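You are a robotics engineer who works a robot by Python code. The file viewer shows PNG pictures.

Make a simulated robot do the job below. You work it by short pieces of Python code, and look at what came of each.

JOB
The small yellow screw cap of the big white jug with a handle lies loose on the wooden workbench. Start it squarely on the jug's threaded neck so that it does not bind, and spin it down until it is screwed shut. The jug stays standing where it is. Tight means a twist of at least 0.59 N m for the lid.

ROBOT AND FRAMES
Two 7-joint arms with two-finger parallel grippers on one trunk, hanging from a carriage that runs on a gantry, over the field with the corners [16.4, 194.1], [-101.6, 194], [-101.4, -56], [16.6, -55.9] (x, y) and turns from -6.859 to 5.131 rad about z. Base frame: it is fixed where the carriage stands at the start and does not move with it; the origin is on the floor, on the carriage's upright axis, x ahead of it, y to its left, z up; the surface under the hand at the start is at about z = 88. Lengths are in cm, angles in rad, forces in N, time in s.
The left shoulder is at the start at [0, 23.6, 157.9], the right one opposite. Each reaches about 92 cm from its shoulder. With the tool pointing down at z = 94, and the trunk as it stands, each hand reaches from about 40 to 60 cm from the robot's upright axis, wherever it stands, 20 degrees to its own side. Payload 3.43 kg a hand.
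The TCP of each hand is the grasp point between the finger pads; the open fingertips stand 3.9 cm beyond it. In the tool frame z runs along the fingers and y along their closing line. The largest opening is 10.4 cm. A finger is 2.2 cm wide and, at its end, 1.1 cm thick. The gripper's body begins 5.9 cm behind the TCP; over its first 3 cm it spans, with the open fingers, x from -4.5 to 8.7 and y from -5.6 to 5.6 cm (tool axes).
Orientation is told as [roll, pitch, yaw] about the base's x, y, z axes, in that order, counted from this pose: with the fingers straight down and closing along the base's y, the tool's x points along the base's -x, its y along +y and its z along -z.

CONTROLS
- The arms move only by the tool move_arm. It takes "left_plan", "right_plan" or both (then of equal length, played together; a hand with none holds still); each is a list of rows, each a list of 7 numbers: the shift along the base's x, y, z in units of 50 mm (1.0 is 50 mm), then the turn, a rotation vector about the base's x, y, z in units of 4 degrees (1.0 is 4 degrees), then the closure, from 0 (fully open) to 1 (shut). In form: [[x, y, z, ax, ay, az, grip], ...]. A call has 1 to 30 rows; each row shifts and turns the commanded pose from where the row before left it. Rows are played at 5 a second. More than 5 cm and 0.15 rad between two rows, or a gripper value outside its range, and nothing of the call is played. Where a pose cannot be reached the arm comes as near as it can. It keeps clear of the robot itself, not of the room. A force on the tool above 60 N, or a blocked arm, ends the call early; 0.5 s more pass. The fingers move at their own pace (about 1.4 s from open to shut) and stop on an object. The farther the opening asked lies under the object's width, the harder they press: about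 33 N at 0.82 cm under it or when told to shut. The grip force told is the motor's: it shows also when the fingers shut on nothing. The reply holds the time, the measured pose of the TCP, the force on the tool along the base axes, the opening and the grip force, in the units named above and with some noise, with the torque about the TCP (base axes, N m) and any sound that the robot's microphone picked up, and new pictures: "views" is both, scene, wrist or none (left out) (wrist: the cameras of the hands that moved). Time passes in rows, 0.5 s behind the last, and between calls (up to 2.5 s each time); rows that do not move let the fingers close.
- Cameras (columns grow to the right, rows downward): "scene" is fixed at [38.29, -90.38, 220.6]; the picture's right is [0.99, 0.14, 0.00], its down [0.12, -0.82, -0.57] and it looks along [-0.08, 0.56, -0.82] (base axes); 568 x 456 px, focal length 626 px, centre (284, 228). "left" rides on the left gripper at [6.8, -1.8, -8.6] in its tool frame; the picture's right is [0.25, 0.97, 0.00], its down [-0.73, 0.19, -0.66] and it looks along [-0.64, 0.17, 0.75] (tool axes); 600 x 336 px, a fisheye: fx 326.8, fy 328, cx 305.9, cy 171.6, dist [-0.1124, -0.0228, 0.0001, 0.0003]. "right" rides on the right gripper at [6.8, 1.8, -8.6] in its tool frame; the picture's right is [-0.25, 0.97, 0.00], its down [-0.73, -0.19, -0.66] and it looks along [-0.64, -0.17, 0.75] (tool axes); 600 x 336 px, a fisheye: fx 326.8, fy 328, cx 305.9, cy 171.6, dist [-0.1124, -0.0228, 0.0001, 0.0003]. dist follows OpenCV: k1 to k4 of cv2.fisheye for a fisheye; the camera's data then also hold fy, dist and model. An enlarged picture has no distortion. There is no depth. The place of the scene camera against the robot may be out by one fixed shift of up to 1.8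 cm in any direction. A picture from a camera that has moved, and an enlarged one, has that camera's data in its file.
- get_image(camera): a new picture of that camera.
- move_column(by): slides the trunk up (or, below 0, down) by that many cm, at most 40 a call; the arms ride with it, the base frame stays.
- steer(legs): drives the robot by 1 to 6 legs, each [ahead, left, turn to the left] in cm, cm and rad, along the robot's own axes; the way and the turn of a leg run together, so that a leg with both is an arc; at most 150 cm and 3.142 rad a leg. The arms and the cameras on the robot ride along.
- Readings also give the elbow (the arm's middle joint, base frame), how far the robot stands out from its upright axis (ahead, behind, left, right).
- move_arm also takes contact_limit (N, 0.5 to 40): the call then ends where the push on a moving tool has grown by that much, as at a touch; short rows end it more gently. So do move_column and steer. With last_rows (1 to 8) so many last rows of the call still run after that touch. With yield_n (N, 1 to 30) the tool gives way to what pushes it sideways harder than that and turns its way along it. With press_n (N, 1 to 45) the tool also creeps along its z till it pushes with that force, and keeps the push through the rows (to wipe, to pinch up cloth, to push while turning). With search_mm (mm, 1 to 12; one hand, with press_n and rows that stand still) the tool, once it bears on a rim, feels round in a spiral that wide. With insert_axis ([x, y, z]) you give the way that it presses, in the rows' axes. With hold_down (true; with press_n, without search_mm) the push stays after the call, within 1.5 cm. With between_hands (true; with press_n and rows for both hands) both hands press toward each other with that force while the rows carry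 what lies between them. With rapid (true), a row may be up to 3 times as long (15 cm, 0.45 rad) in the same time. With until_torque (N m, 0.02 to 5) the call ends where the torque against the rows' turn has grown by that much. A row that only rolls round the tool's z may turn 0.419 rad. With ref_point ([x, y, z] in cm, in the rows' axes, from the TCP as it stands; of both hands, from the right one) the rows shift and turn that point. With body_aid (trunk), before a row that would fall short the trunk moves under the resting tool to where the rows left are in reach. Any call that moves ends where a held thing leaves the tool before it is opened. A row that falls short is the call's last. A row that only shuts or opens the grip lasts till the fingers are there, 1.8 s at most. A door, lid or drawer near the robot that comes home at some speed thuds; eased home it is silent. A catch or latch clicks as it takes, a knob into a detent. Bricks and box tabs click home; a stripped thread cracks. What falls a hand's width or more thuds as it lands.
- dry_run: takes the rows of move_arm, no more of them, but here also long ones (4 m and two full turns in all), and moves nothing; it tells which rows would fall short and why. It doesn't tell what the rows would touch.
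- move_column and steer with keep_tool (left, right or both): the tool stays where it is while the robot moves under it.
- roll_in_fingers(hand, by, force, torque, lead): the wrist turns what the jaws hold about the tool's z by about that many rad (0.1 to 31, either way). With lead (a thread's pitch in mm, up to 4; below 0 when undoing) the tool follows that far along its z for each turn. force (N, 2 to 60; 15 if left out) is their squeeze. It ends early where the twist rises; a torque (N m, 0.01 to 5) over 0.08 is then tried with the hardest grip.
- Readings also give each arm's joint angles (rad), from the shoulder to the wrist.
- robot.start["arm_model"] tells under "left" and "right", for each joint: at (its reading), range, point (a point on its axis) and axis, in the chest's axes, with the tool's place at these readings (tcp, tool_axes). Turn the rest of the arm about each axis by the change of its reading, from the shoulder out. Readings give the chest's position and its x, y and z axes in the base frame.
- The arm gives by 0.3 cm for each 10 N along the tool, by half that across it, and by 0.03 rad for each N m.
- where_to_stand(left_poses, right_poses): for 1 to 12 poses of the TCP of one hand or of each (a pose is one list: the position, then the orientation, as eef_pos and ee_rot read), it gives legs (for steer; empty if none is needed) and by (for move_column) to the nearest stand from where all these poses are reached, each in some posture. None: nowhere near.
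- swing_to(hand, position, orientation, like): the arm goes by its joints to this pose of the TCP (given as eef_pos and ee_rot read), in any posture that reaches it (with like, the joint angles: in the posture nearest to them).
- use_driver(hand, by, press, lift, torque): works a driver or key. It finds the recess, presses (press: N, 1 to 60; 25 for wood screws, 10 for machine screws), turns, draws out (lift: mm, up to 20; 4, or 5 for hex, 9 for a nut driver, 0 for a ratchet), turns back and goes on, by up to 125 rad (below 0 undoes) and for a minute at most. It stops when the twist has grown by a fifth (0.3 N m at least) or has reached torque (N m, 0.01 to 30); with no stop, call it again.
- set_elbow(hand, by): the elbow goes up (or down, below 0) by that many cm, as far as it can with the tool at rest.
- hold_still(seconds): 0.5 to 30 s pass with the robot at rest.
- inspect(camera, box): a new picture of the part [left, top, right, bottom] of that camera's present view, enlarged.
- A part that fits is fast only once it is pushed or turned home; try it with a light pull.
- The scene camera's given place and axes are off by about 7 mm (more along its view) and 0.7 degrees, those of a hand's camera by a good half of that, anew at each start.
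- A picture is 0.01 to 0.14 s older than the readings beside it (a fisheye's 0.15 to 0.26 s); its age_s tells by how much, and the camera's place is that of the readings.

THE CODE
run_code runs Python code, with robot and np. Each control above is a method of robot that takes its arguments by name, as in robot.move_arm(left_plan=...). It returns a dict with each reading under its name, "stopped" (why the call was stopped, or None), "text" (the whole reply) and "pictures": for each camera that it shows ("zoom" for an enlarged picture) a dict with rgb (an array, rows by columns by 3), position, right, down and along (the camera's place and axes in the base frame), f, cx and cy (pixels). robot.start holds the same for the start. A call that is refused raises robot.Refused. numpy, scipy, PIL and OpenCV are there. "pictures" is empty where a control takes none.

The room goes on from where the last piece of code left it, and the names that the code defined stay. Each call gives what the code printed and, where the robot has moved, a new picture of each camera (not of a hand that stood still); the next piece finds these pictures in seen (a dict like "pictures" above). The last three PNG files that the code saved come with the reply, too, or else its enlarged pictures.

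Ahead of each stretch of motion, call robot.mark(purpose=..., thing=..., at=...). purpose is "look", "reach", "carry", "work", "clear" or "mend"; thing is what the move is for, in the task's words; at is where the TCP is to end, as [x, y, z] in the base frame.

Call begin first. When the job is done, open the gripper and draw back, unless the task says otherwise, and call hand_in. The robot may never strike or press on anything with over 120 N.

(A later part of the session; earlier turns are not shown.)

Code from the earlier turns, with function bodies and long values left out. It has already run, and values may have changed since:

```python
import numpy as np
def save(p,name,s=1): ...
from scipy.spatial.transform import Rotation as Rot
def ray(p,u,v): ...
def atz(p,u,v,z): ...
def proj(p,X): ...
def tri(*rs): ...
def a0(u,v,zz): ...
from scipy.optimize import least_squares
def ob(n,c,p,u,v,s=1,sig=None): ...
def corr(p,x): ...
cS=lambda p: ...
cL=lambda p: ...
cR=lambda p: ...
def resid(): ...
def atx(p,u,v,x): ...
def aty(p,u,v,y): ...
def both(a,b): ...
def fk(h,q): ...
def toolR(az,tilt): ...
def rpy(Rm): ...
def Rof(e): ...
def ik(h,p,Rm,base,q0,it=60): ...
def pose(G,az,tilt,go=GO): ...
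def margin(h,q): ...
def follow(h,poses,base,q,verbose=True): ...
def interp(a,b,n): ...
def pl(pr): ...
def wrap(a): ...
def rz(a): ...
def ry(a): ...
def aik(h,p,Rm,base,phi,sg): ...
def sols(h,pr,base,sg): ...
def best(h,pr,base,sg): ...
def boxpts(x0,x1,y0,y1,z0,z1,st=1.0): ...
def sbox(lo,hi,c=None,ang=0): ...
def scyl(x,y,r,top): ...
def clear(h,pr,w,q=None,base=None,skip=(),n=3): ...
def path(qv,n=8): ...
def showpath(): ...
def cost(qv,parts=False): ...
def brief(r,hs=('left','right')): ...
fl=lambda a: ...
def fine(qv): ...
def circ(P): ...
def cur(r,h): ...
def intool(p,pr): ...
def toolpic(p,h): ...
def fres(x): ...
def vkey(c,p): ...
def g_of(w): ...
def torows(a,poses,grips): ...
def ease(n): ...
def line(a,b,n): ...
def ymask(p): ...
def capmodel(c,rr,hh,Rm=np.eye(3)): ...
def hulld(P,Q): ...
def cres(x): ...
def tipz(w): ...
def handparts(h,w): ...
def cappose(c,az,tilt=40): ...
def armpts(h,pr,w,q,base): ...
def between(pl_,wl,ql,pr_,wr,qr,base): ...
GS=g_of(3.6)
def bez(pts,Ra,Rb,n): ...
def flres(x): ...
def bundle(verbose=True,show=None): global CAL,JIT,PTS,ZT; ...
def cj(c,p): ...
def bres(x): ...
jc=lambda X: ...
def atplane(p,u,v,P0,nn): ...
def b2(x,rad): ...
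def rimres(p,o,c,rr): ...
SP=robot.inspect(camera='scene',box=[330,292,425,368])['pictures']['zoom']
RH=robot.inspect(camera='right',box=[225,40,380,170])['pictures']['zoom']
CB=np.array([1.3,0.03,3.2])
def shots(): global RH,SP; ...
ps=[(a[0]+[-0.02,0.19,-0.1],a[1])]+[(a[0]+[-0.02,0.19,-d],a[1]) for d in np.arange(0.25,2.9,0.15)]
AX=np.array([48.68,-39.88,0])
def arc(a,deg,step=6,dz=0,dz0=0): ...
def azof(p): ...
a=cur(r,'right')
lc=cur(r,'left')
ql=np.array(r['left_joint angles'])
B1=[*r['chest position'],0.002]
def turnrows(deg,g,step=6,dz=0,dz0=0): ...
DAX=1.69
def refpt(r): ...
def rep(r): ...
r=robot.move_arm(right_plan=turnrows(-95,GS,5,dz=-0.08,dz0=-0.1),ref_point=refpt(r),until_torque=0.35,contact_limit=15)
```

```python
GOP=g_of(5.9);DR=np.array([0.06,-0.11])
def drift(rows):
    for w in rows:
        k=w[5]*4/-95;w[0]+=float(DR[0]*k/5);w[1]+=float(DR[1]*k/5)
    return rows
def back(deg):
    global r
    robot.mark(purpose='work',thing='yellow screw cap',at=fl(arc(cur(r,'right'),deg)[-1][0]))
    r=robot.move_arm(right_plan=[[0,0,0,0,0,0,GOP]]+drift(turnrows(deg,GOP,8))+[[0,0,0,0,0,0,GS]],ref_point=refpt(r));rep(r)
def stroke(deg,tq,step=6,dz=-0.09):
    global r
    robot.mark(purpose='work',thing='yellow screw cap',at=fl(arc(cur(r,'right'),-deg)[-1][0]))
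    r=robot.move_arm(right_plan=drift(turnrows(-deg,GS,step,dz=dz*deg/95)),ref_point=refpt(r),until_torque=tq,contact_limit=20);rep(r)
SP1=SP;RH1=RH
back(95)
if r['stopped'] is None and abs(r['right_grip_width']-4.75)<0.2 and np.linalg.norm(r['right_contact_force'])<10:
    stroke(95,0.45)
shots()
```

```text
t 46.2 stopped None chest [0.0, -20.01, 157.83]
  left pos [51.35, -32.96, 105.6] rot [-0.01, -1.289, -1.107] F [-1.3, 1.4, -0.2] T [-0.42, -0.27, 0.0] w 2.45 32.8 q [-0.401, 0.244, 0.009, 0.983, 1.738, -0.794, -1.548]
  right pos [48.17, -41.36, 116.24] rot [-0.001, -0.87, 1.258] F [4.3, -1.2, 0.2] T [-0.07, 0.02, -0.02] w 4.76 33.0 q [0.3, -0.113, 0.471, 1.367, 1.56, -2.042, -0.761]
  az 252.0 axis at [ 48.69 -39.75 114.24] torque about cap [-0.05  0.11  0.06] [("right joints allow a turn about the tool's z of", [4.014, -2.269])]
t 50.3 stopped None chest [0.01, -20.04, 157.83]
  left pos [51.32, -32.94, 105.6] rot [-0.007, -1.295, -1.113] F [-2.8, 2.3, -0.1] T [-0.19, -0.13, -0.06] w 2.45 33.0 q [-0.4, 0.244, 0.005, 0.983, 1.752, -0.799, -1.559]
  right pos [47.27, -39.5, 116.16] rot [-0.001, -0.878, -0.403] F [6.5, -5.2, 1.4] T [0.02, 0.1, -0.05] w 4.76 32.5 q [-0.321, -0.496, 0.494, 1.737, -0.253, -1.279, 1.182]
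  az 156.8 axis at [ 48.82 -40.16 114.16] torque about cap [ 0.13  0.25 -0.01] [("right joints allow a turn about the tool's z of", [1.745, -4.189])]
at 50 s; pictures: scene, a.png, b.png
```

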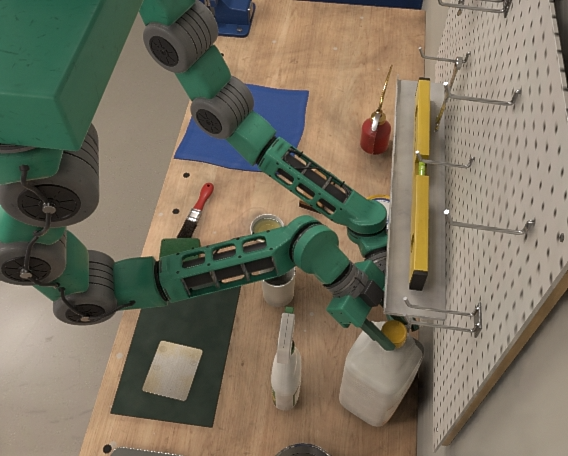

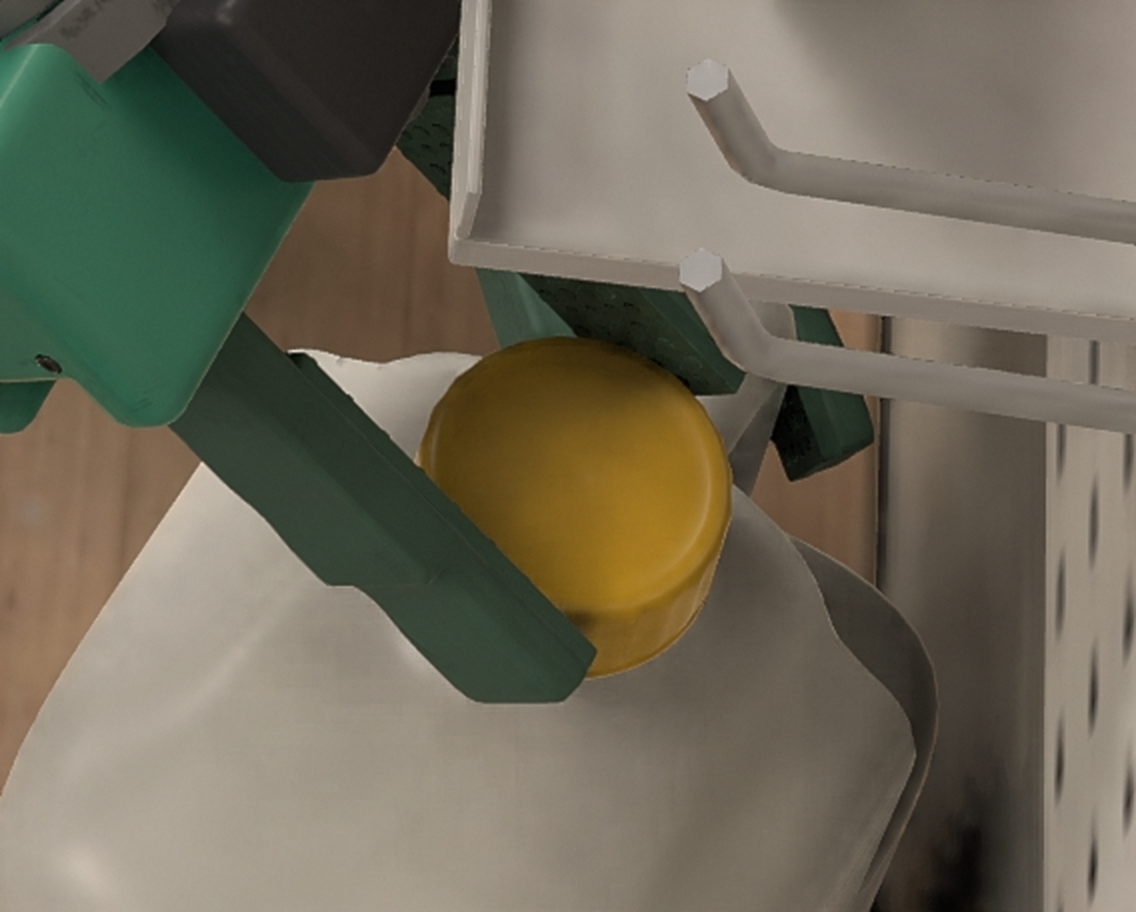

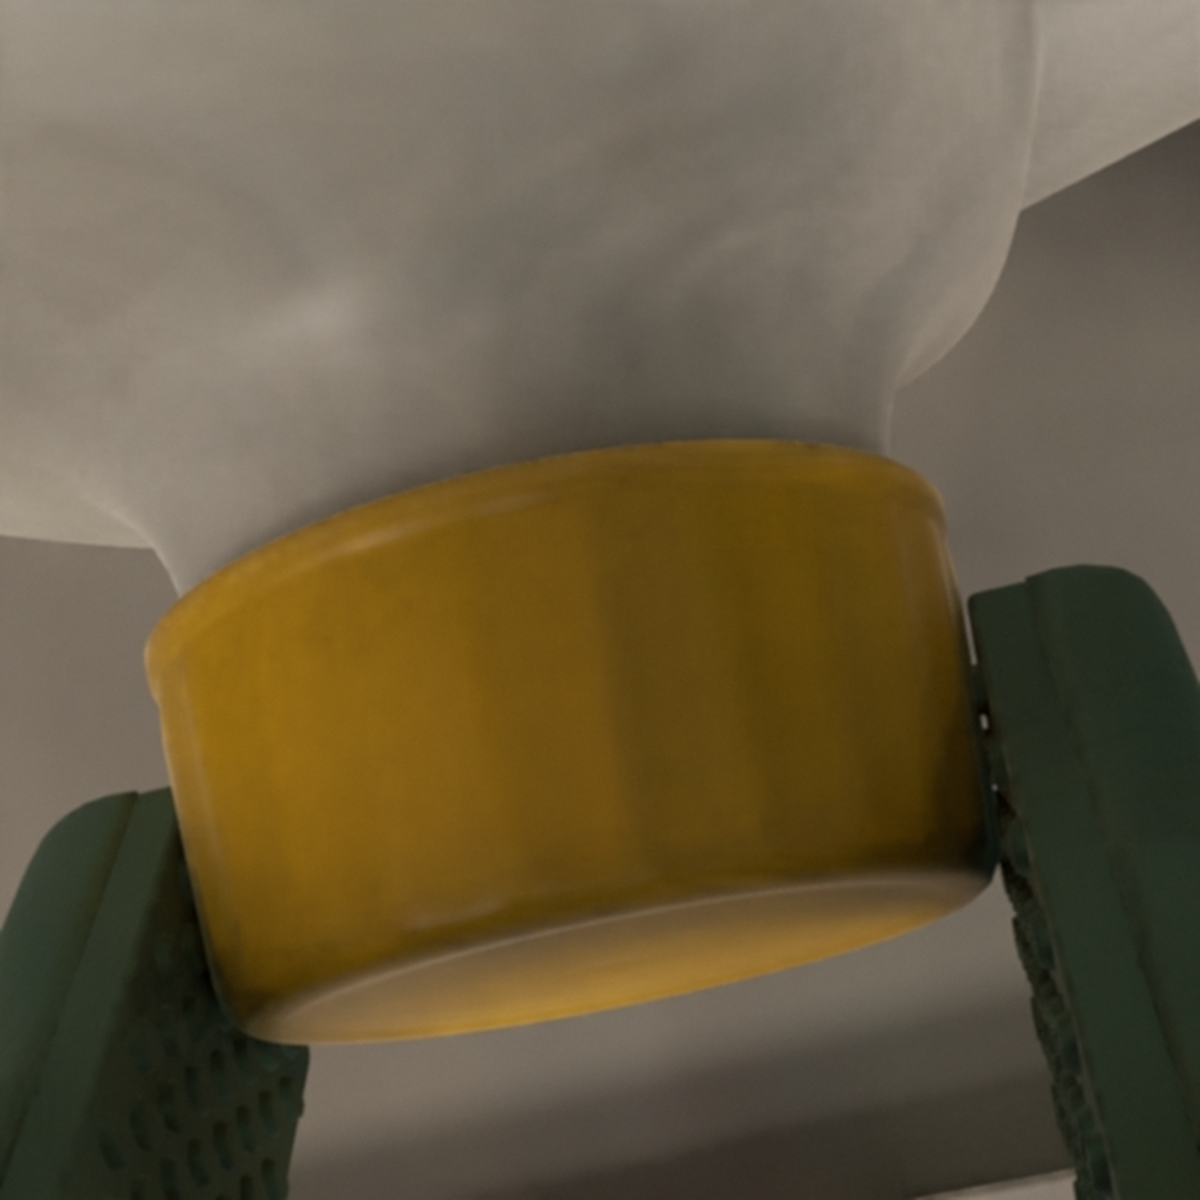

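```python
def back(deg,shift=(0,0,0)):
    global r
    robot.mark(purpose='work',thing='yellow screw cap',at=fl(arc(cur(r,'right'),deg)[-1][0]))
    rows=drift(turnrows(deg,GOP,8))
    for w in rows:
        for k in range(3): w[k]+=float(shift[k]/5/len(rows))
    r=robot.move_arm(right_plan=[[0,0,0,0,0,0,GOP]]+rows+[[0,0,0,0,0,0,GS]],ref_point=refpt(r));rep(r)
RH2=RH
back(95,(0.09,-0.04,-0.1))
DR=np.array([0.09,-0.16])
if r['stopped'] is None and abs(r['right_grip_width']-4.75)<0.2 and np.linalg.norm(r['right_contact_force'])<10:
    stroke(95,0.45,dz=-0.1)
shots()
```

```text
t 55.7 stopped None chest [-0.01, -20.01, 157.83]
  left pos [51.34, -32.96, 105.6] rot [-0.011, -1.289, -1.108] F [0.8, -0.2, -0.4] T [0.32, 0.38, -0.07] w 2.45 33.1 q [-0.401, 0.246, 0.009, 0.983, 1.74, -0.794, -1.55]
  right pos [48.18, -41.32, 115.88] rot [-0.002, -0.873, 1.263] F [0.0, 0.5, 0.3] T [0.02, 0.01, 0.04] w 4.7 33.1 q [0.298, -0.134, 0.518, 1.325, 1.552, -2.025, -0.785]
  az 252.2 axis at [ 48.7  -39.71 113.88] torque about cap [0.01 0.01 0.04] [("right joints allow a turn about the tool's z of", [4.014, -2.269])]
t 59.0 stopped stopped in row 14 (right hand): the torque grew by the amount asked; the commanded pose is now the measured one chest [-0.05, -20.02, 157.83]
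  left pos [51.28, -33.12, 105.67] rot [-0.013, -1.288, -1.118] F [-0.7, -2.9, -0.1] T [0.05, 0.09, 0.11] w 2.45 33.4 q [-0.401, 0.253, 0.007, 0.976, 1.74, -0.805, -1.548]
  right pos [47.05, -40.14, 115.88] rot [0.001, -0.875, 0.072] F [-1.6, 1.3, 0.7] T [0.05, 0.06, -0.64] w 4.7 33.0 q [-0.075, -0.623, 0.539, 1.789, 0.257, -0.969, 0.258]
  az 184.2 axis at [ 48.74 -40.02 113.88] torque about cap [ 0.02  0.04 -0.66] [("right joints allow a turn about the tool's z of", [2.793, -3.142]), ('stopped in row 14 (right hand)', 'the torque grew by the amount asked; the commanded pose is now the measured one')]
at 59 s; pictures: scene, right, a.png, b.png
```

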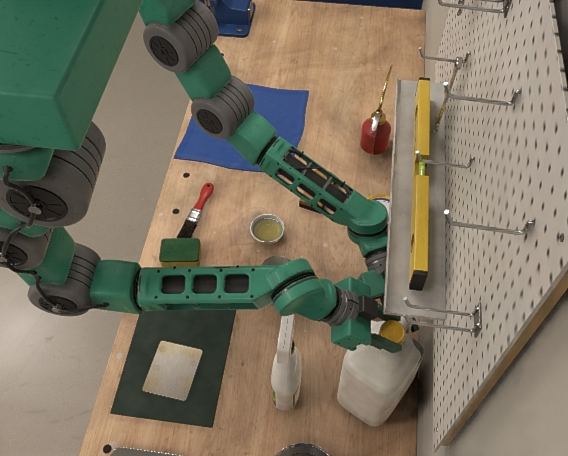

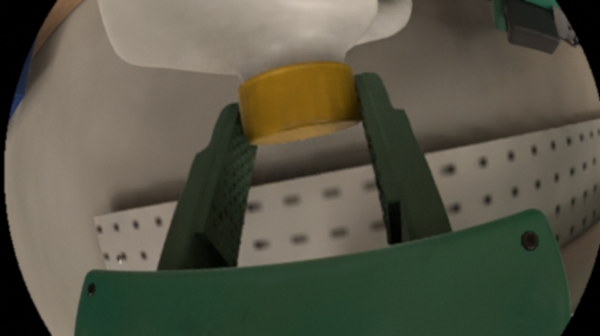

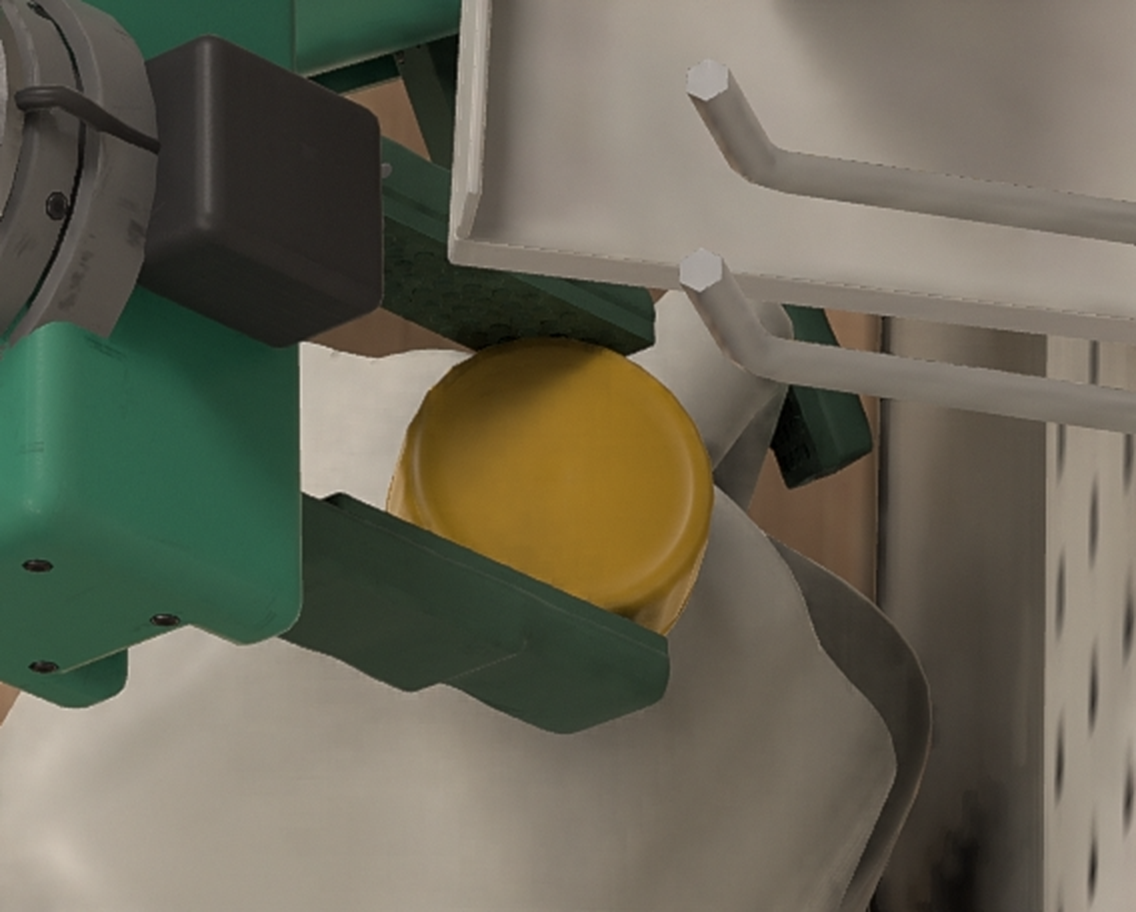

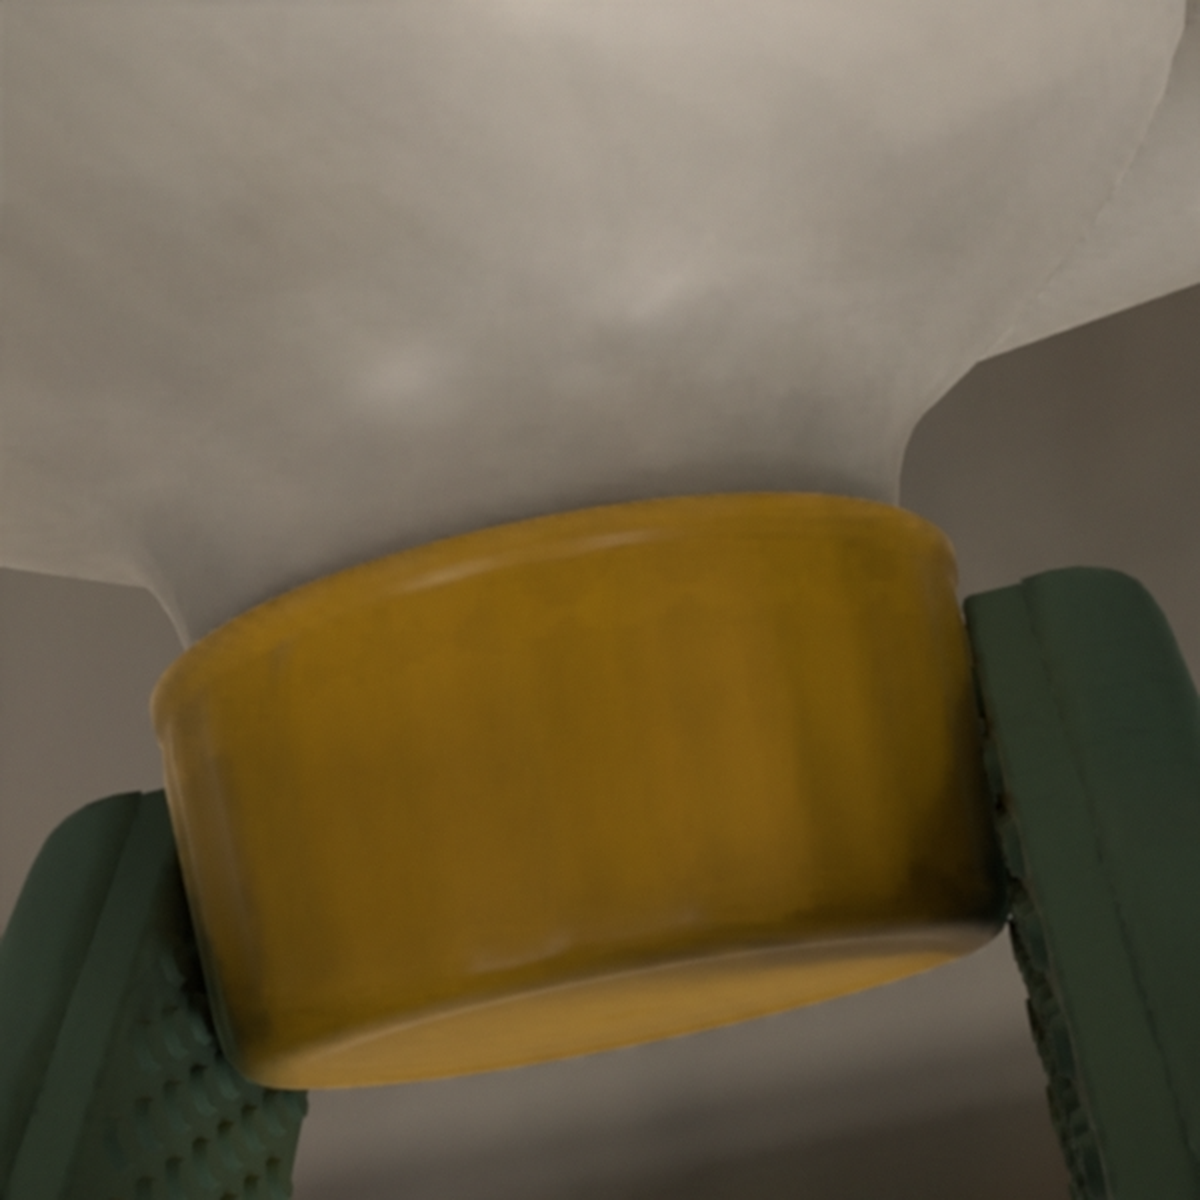

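```python
print(r['text'][-420:])
SP3=SP;RH3=RH
def snug(deg,n,tq):
    global r
    robot.mark(purpose='work',thing='yellow screw cap',at=fl(arc(cur(r,'right'),-deg)[-1][0]))
    r=robot.move_arm(right_plan=[[0,0,0,0,0,-deg/n/4,GS]]*n+[[0,0,0,0,0,0,GS]]*2,ref_point=refpt(r),until_torque=tq);rep(r)
snug(4,6,1.7)
shots()
```

```text
t joints allow a turn about the tool's z of: [2.793, -3.142]
trunk travel left (down, up): [-59.2, 4.8]
robot x, y, heading: [0.09, -20.05, 0.001]
stands out: [54.5, 17.1, 32.9, 31.2]
chest position: [-0.05, -20.02, 157.83]
chest axes: [[1.0, -0.0018, -0.0003], [0.0018, 1.0, -0.0002], [0.0003, 0.0002, 1.0]]
stopped in row 14 (right hand): the torque grew by the amount asked; the commanded pose is now the measured one
t 60.8 stopped None chest [-0.02, -20.05, 157.83]
  left pos [51.43, -33.25, 105.66] rot [-0.011, -1.292, -1.125] F [0.1, -1.2, -0.2] T [-0.09, -0.15, -0.08] w 2.45 32.8 q [-0.396, 0.26, 0.005, 0.967, 1.747, -0.82, -1.552]
  right pos [47.01, -39.99, 115.76] rot [-0.007, -0.872, 0.056] F [-1.3, -2.9, 0.2] T [0.09, -0.02, 0.66] w 4.7 32.8 q [-0.094, -0.623, 0.541, 1.787, 0.213, -0.972, 0.314]
  az 182.7 axis at [ 48.7  -39.91 113.76] torque about cap [ 0.15 -0.04  0.71] [('left_mean force', [1.87, -1.79, 0.11]), ('right_mean force', [-2.51, -2.28, 0.27]), ("right joints allow a turn about the tool's z of", [2.618, -3.316])]
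at 61 s; pictures: scene, a.png, b.png
```

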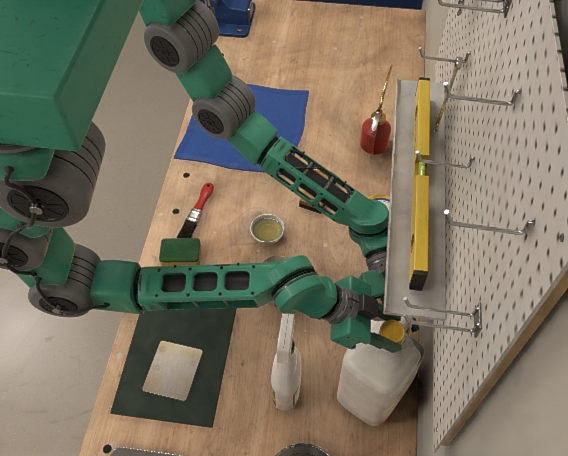

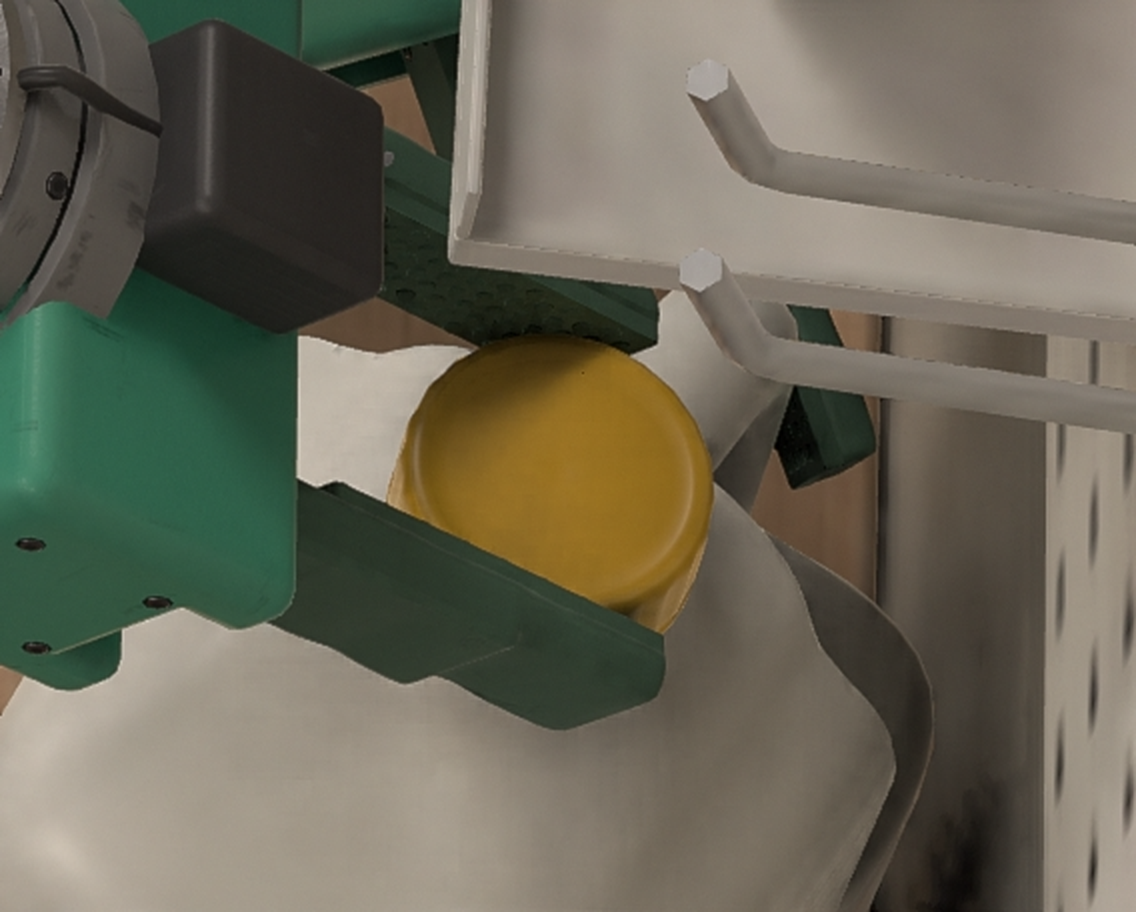

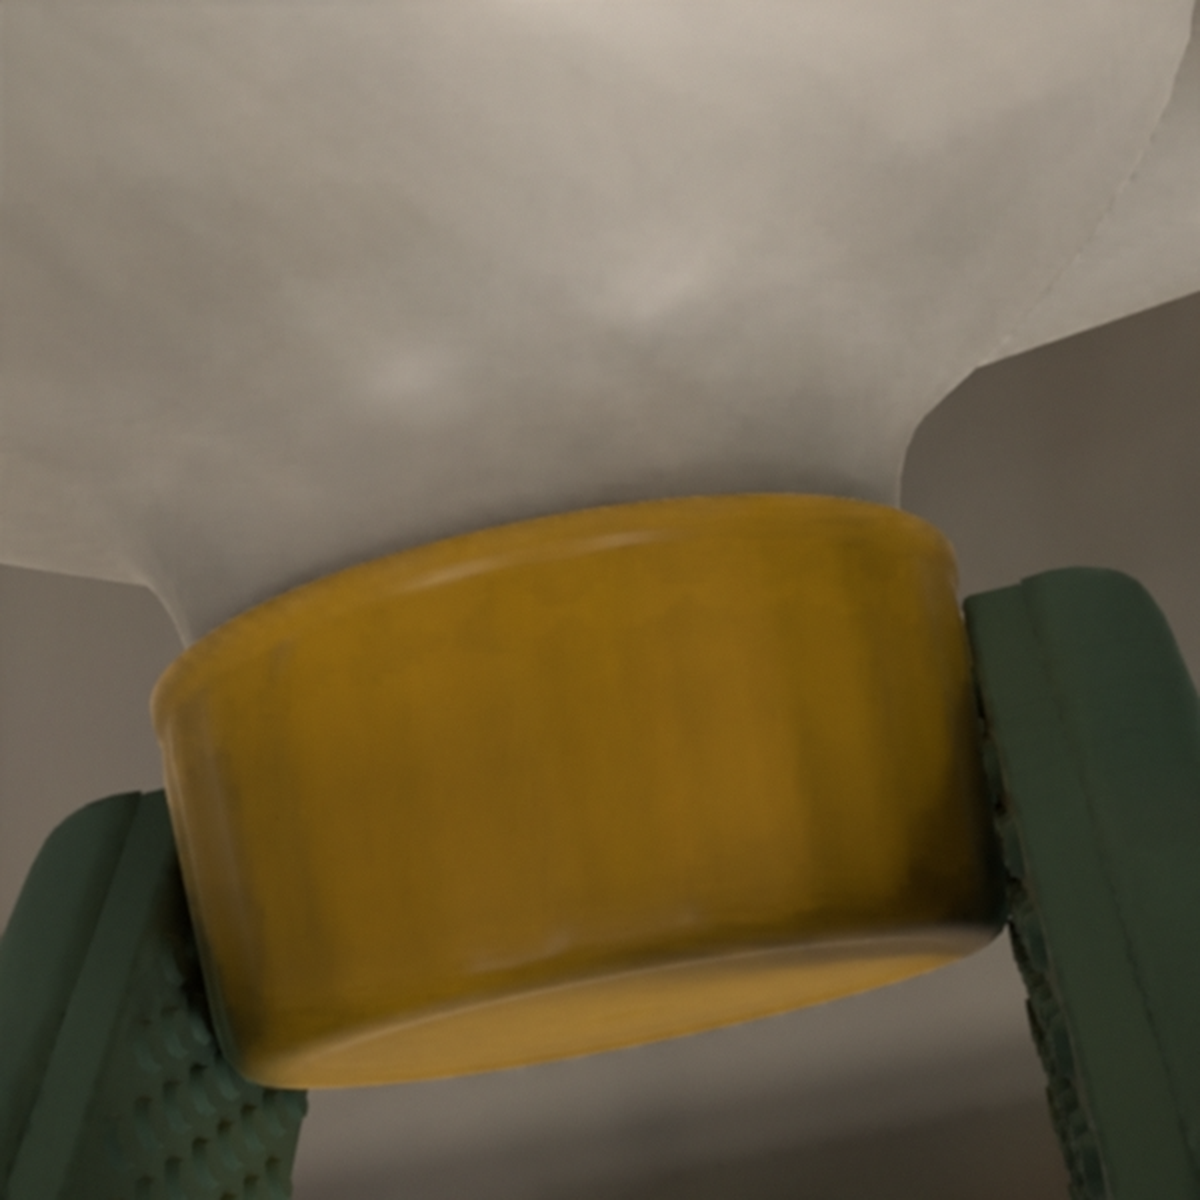

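```python
snug(1.0,2,0.6)
shots()
cp=np.array([(151,710),(165,672),(215,632),(320,582),(450,538),(580,510),(720,494),(840,496),(915,514),(950,545),(1008,910),(990,940),(920,977),(800,1011),(620,1052),(470,1078),(340,1089),(280,1087),(240,1072)])/2
p=cur(r,'right')
s=least_squares(lambda x:hulld(proj(cR(RH),capmodel(x[:3],2.375,2.2,Rot.from_rotvec([x[3],x[4],0]).as_matrix())),cp),[*(p[0]+p[1]@CB),0,0]);print('cap',s.x[:3],np.degrees(s.x[3:]),np.std(s.fun))
```

```text
t 61.7 stopped None chest [-0.02, -20.04, 157.83]
  left pos [51.44, -33.25, 105.66] rot [-0.011, -1.292, -1.125] F [3.3, -2.8, 0.5] T [0.13, 0.21, -0.07] w 2.45 32.8 q [-0.396, 0.26, 0.003, 0.967, 1.749, -0.82, -1.552]
  right pos [46.99, -39.95, 115.76] rot [-0.005, -0.874, 0.038] F [-4.9, -0.7, 0.9] T [0.15, 0.04, 0.74] w 4.7 32.5 q [-0.103, -0.623, 0.541, 1.787, 0.185, -0.974, 0.349]
  az 181.8 axis at [ 48.68 -39.9  113.76] torque about cap [ 0.16 -0.04  0.75] [('left_mean force', [2.81, -1.91, -0.03]), ('right_mean force', [-3.79, -1.41, 0.32]), ("right joints allow a turn about the tool's z of", [2.618, -3.316])]
cap [ 48.43 -40.04 113.08] [-0.25  0.05] 0.5098738012628451
at 62 s; pictures: scene, a.png, b.png
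```

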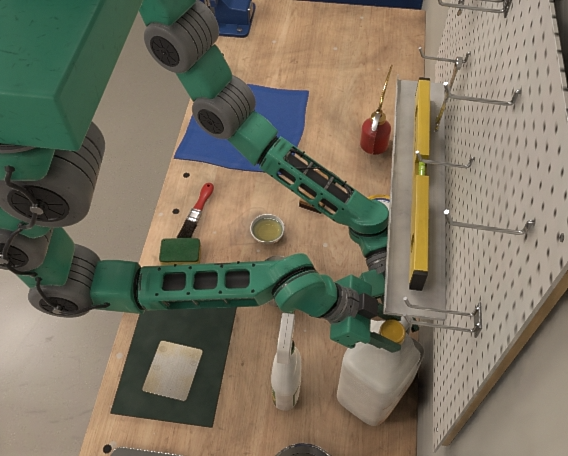

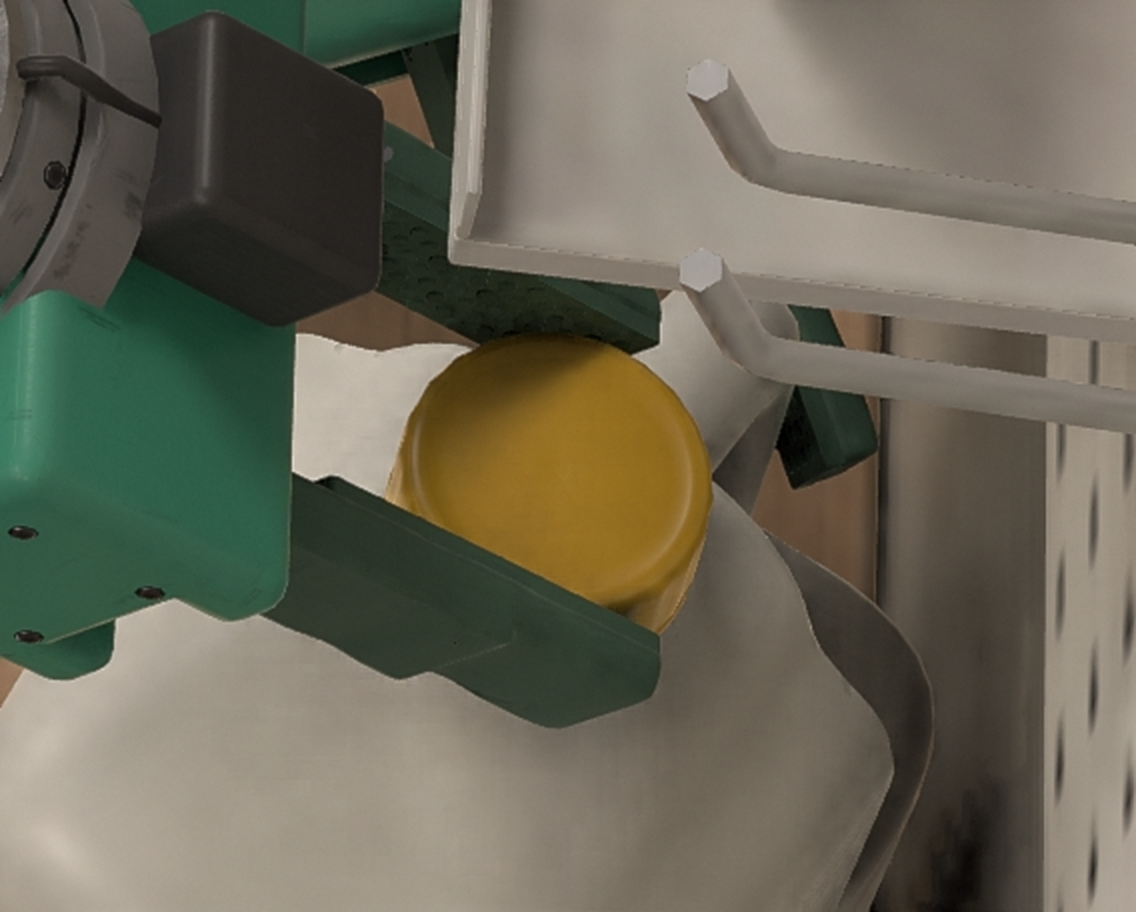

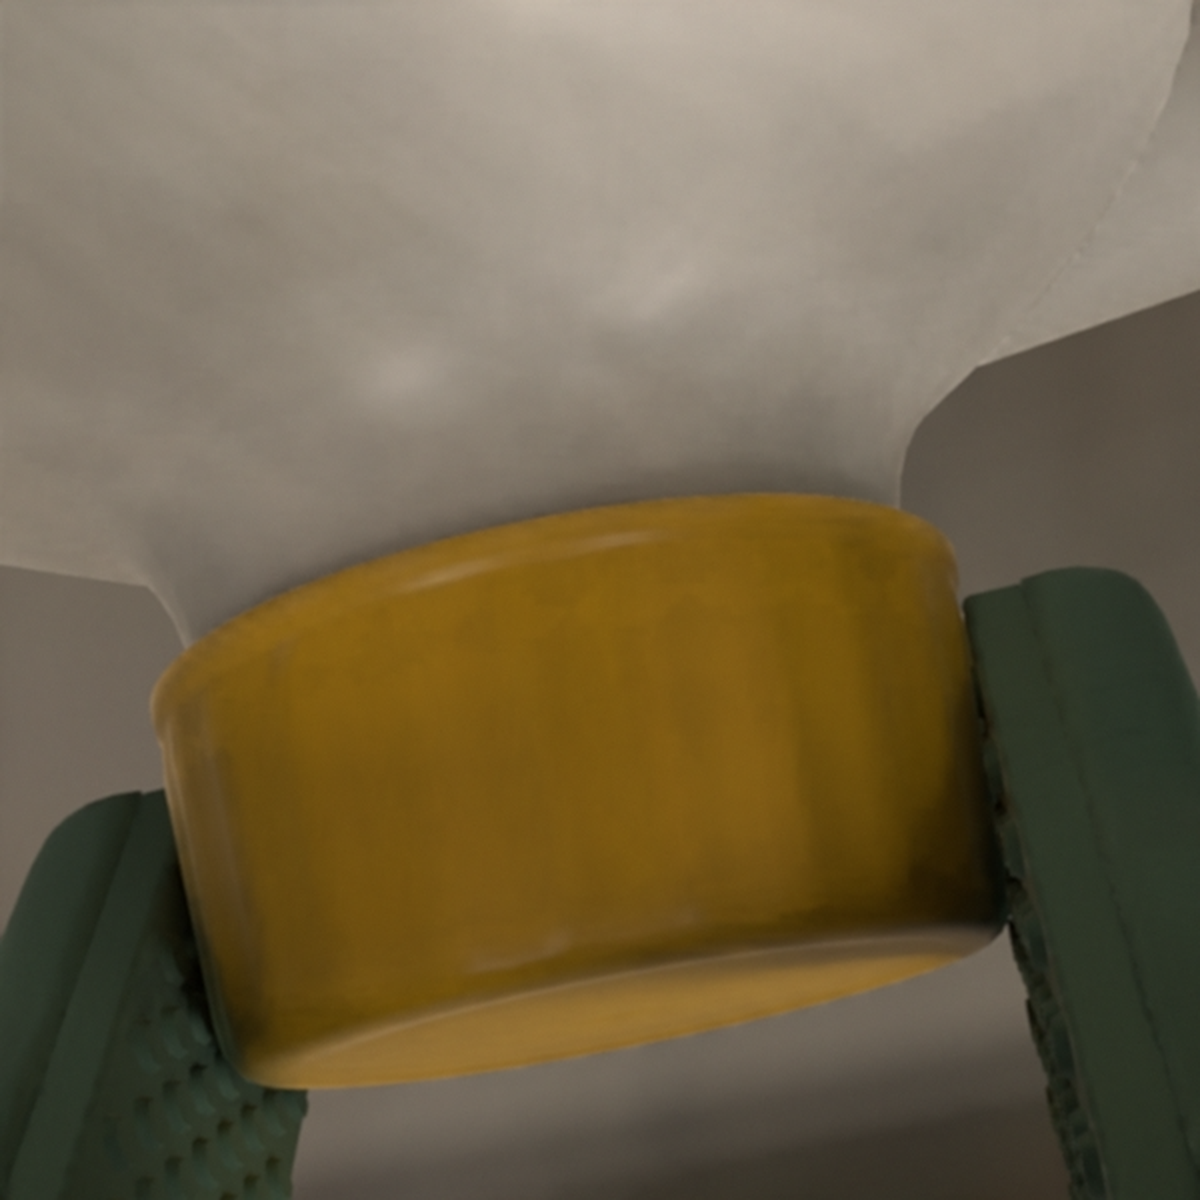

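```python
ra=cur(r,'right');la=cur(r,'left');n=11
rend=(ra[0]+[-12,-0.3,13],ra[1]);lend=(la[0]-14*la[1][:,2]+[-1.5,0,1],la[1])
ps=line(ra,rend,n);pl_=bez([la[0],la[0]-7*la[1][:,2],lend[0]],la[1],la[1],n)
wr=np.r_[6.2,6.2,np.linspace(6.2,10.4,n-2)];wl=np.r_[[4.0]*5,np.linspace(4.6,9,n-5)]
chk=[]
for p,l,w1,w2 in zip([ra]+ps,[la]+pl_,np.r_[6.2,wr],np.r_[4,wl]):
    q=best('right',p,B1,-1);ql=best('left',l,B1,-1)
    c=(clear('right',p,w1,q,B1,n=2),clear('left',l,w2,ql,B1,n=2),between(l,w2,ql,p,w1,q,B1));print(c);chk.append((c[0][0][0],c[1][0][0],c[2]))
chk=np.min(chk,0)
rw=[[0,0,0,0,0,0,g_of(6.2)]]+torows(ra,ps,[g_of(w) for w in wr]);lw=[[0,0,0,0,0,0,g_of(4.0)]]+torows(la,pl_,[g_of(w) for w in wl])
d=robot.dry_run(right_plan=rw,left_plan=lw);print(d['text'],chk)
if 'every row' in d['text'] and chk[0]>1.2 and chk[1]>0.5:
    robot.mark(purpose='clear',thing='yellow screw cap and jug',at=fl(rend[0]))
    r=robot.move_arm(right_plan=rw,left_plan=lw);brief(r)
    save(robot.inspect(camera='scene',box=[320,290,480,440])['pictures']['zoom'],'a.png',1.5)
    save(robot.inspect(camera='left',box=[135,10,300,140])['pictures']['zoom'],'b.png',1.5)
```

```text
([(1.7, 'cam', 'spray'), (2.8, 'box', 'shelf')], [(0.5, 'finger', 'jug'), (1.5, 'finger', 'juglow')], 6.7)
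([(1.7, 'cam', 'spray'), (2.8, 'box', 'shelf')], [(0.8, 'finger', 'jug'), (1.7, 'finger', 'juglow')], 7.1)
([(1.9, 'cam', 'spray'), (2.6, 'box', 'shelf')], [(1.4, 'finger', 'jug'), (2.0, 'finger', 'juglow')], 8.1)
([(2.1, 'cam', 'spray'), (3.2, 'box', 'shelf')], [(2.4, 'finger', 'jug'), (2.5, 'finger', 'juglow')], 9.6)
([(2.8, 'cam', 'spray'), (4.5, 'box', 'shelf')], [(3.0, 'finger', 'juglow'), (3.3, 'finger', 'jug')], 10.9)
([(4.2, 'cam', 'spray'), (5.1, 'finger', 'shelf')], [(3.5, 'finger', 'juglow'), (4.1, 'finger', 'jug')], 12.3)
([(5.0, 'finger', 'shelf'), (5.7, 'cam', 'spray')], [(4.1, 'finger', 'juglow'), (4.7, 'finger', 'jug')], 13.5)
([(4.9, 'finger', 'shelf'), (7.2, 'cam', 'spray')], [(5.0, 'finger', 'juglow'), (5.5, 'finger', 'jug')], 14.6)
([(4.9, 'finger', 'shelf'), (8.8, 'cam', 'spray')], [(6.0, 'finger', 'wall'), (6.3, 'finger', 'juglow')], 15.7)
([(5.7, 'finger', 'shelf'), (10.6, 'cam', 'spray')], [(6.4, 'finger', 'wall'), (6.5, 'cam', 'tub')], 16.7)
([(6.4, 'finger', 'shelf'), (11.8, 'cam', 'spray')], [(6.5, 'finger', 'wall'), (6.7, 'cam', 'tub')], 17.3)
([(6.8, 'finger', 'shelf'), (12.0, 'finger', 'spray')], [(6.3, 'finger', 'wall'), (6.8, 'cam', 'tub')], 17.4)
every row is in reach [1.7 0.5 6.7]
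at 62 s; pictures: scene
```

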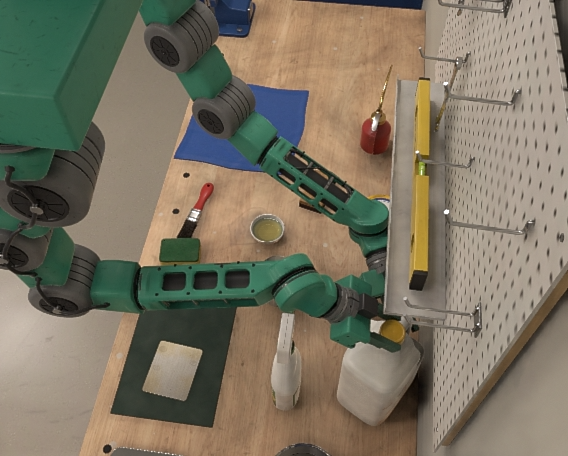

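```python
wl=np.r_[[3.7]*4,np.linspace(4.2,10.4,n-4)]
lw=[[0,0,0,0,0,0,g_of(3.7)]]+torows(la,pl_,[g_of(w) for w in wl])
robot.mark(purpose='clear',thing='yellow screw cap and jug',at=fl(rend[0]))
r=robot.move_arm(right_plan=rw,left_plan=lw);brief(r);print([(k,r[k]) for k in r if k not in robot.start])
save(robot.inspect(camera='scene',box=[320,290,480,440])['pictures']['zoom'],'a.png',1.5)
save(robot.inspect(camera='left',box=[135,10,300,140])['pictures']['zoom'],'b.png',1.5)
```

```text
t 65.9 stopped None chest [0.05, -20.08, 157.72]
  left pos [44.1, -20.84, 110.43] rot [-0.008, -1.287, -1.123] F [-0.4, -0.1, 0.0] T [-0.02, 0.02, 0.02] w 10.38 0.2 q [-0.161, -0.227, 0.159, 1.494, 1.628, -1.117, -1.243]
  right pos [35.29, -40.1, 128.69] rot [-0.004, -0.876, 0.015] F [-0.2, 0.0, -0.2] T [-0.03, 0.03, 0.01] w 10.37 0.1 q [-0.176, -1.035, 0.581, 2.372, 0.197, -1.236, 0.517]
[("left joints allow a turn about the tool's z of", [1.745, -4.363]), ("right joints allow a turn about the tool's z of", [2.443, -3.491])]
at 66 s; pictures: scene, right, left, a.png, b.png
```

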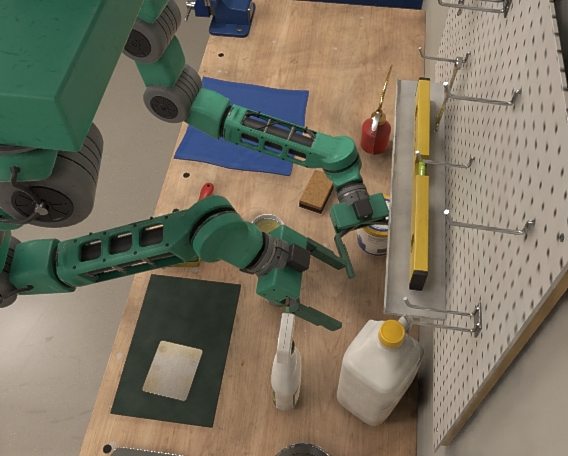

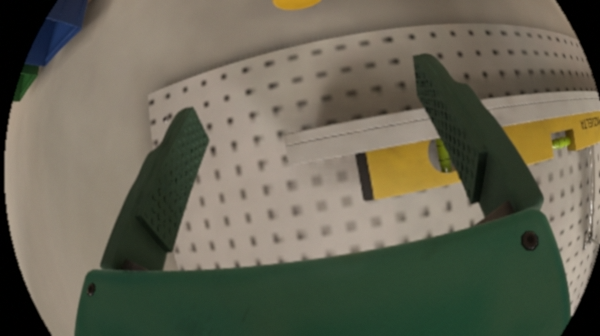

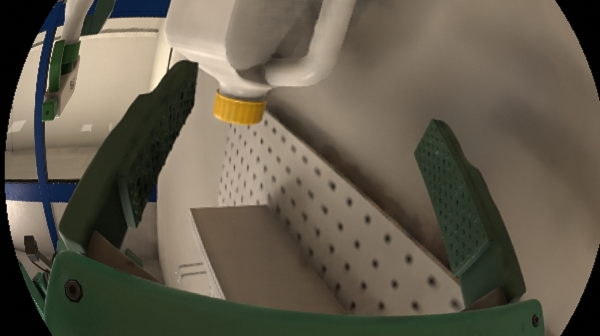

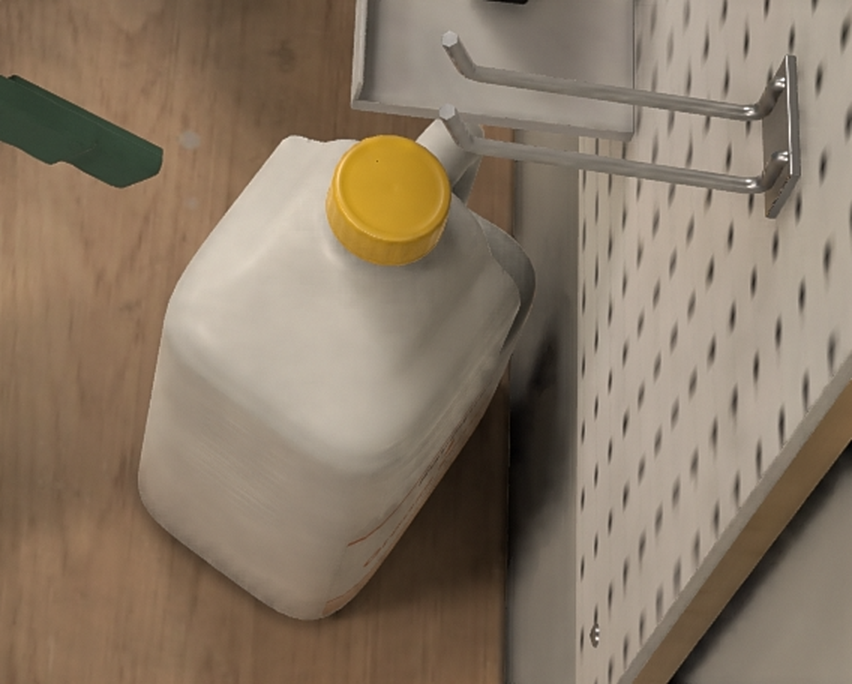

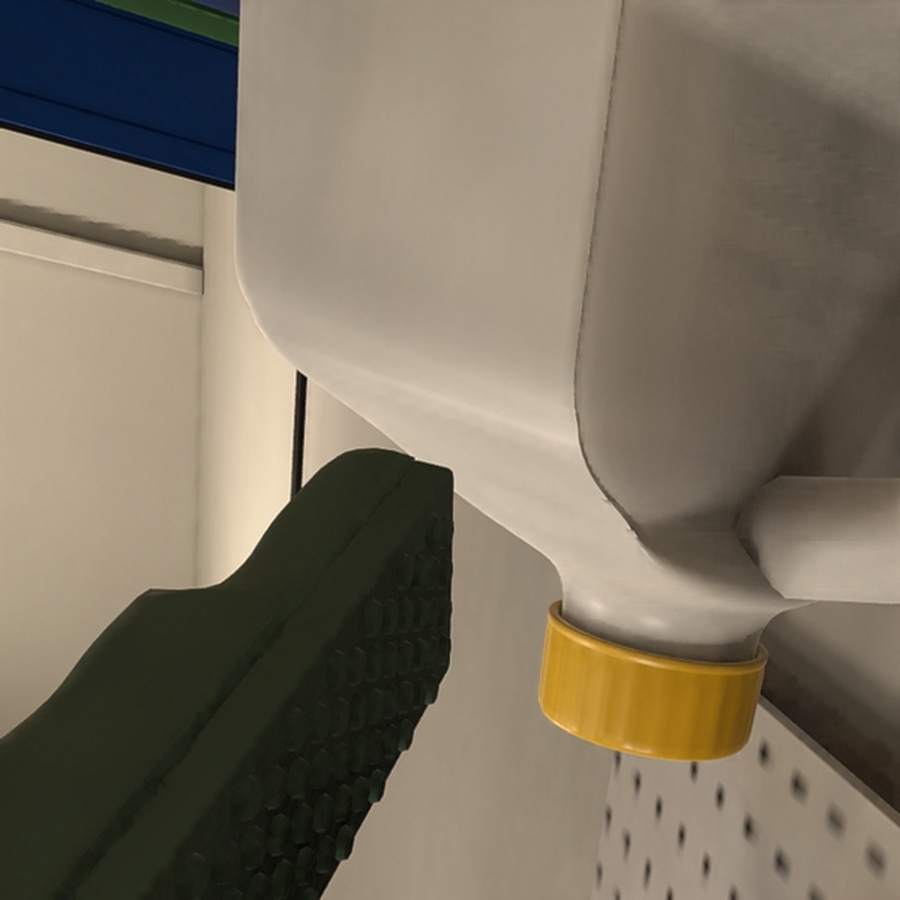

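Request:
hand_in()

```text
Handed in.
```

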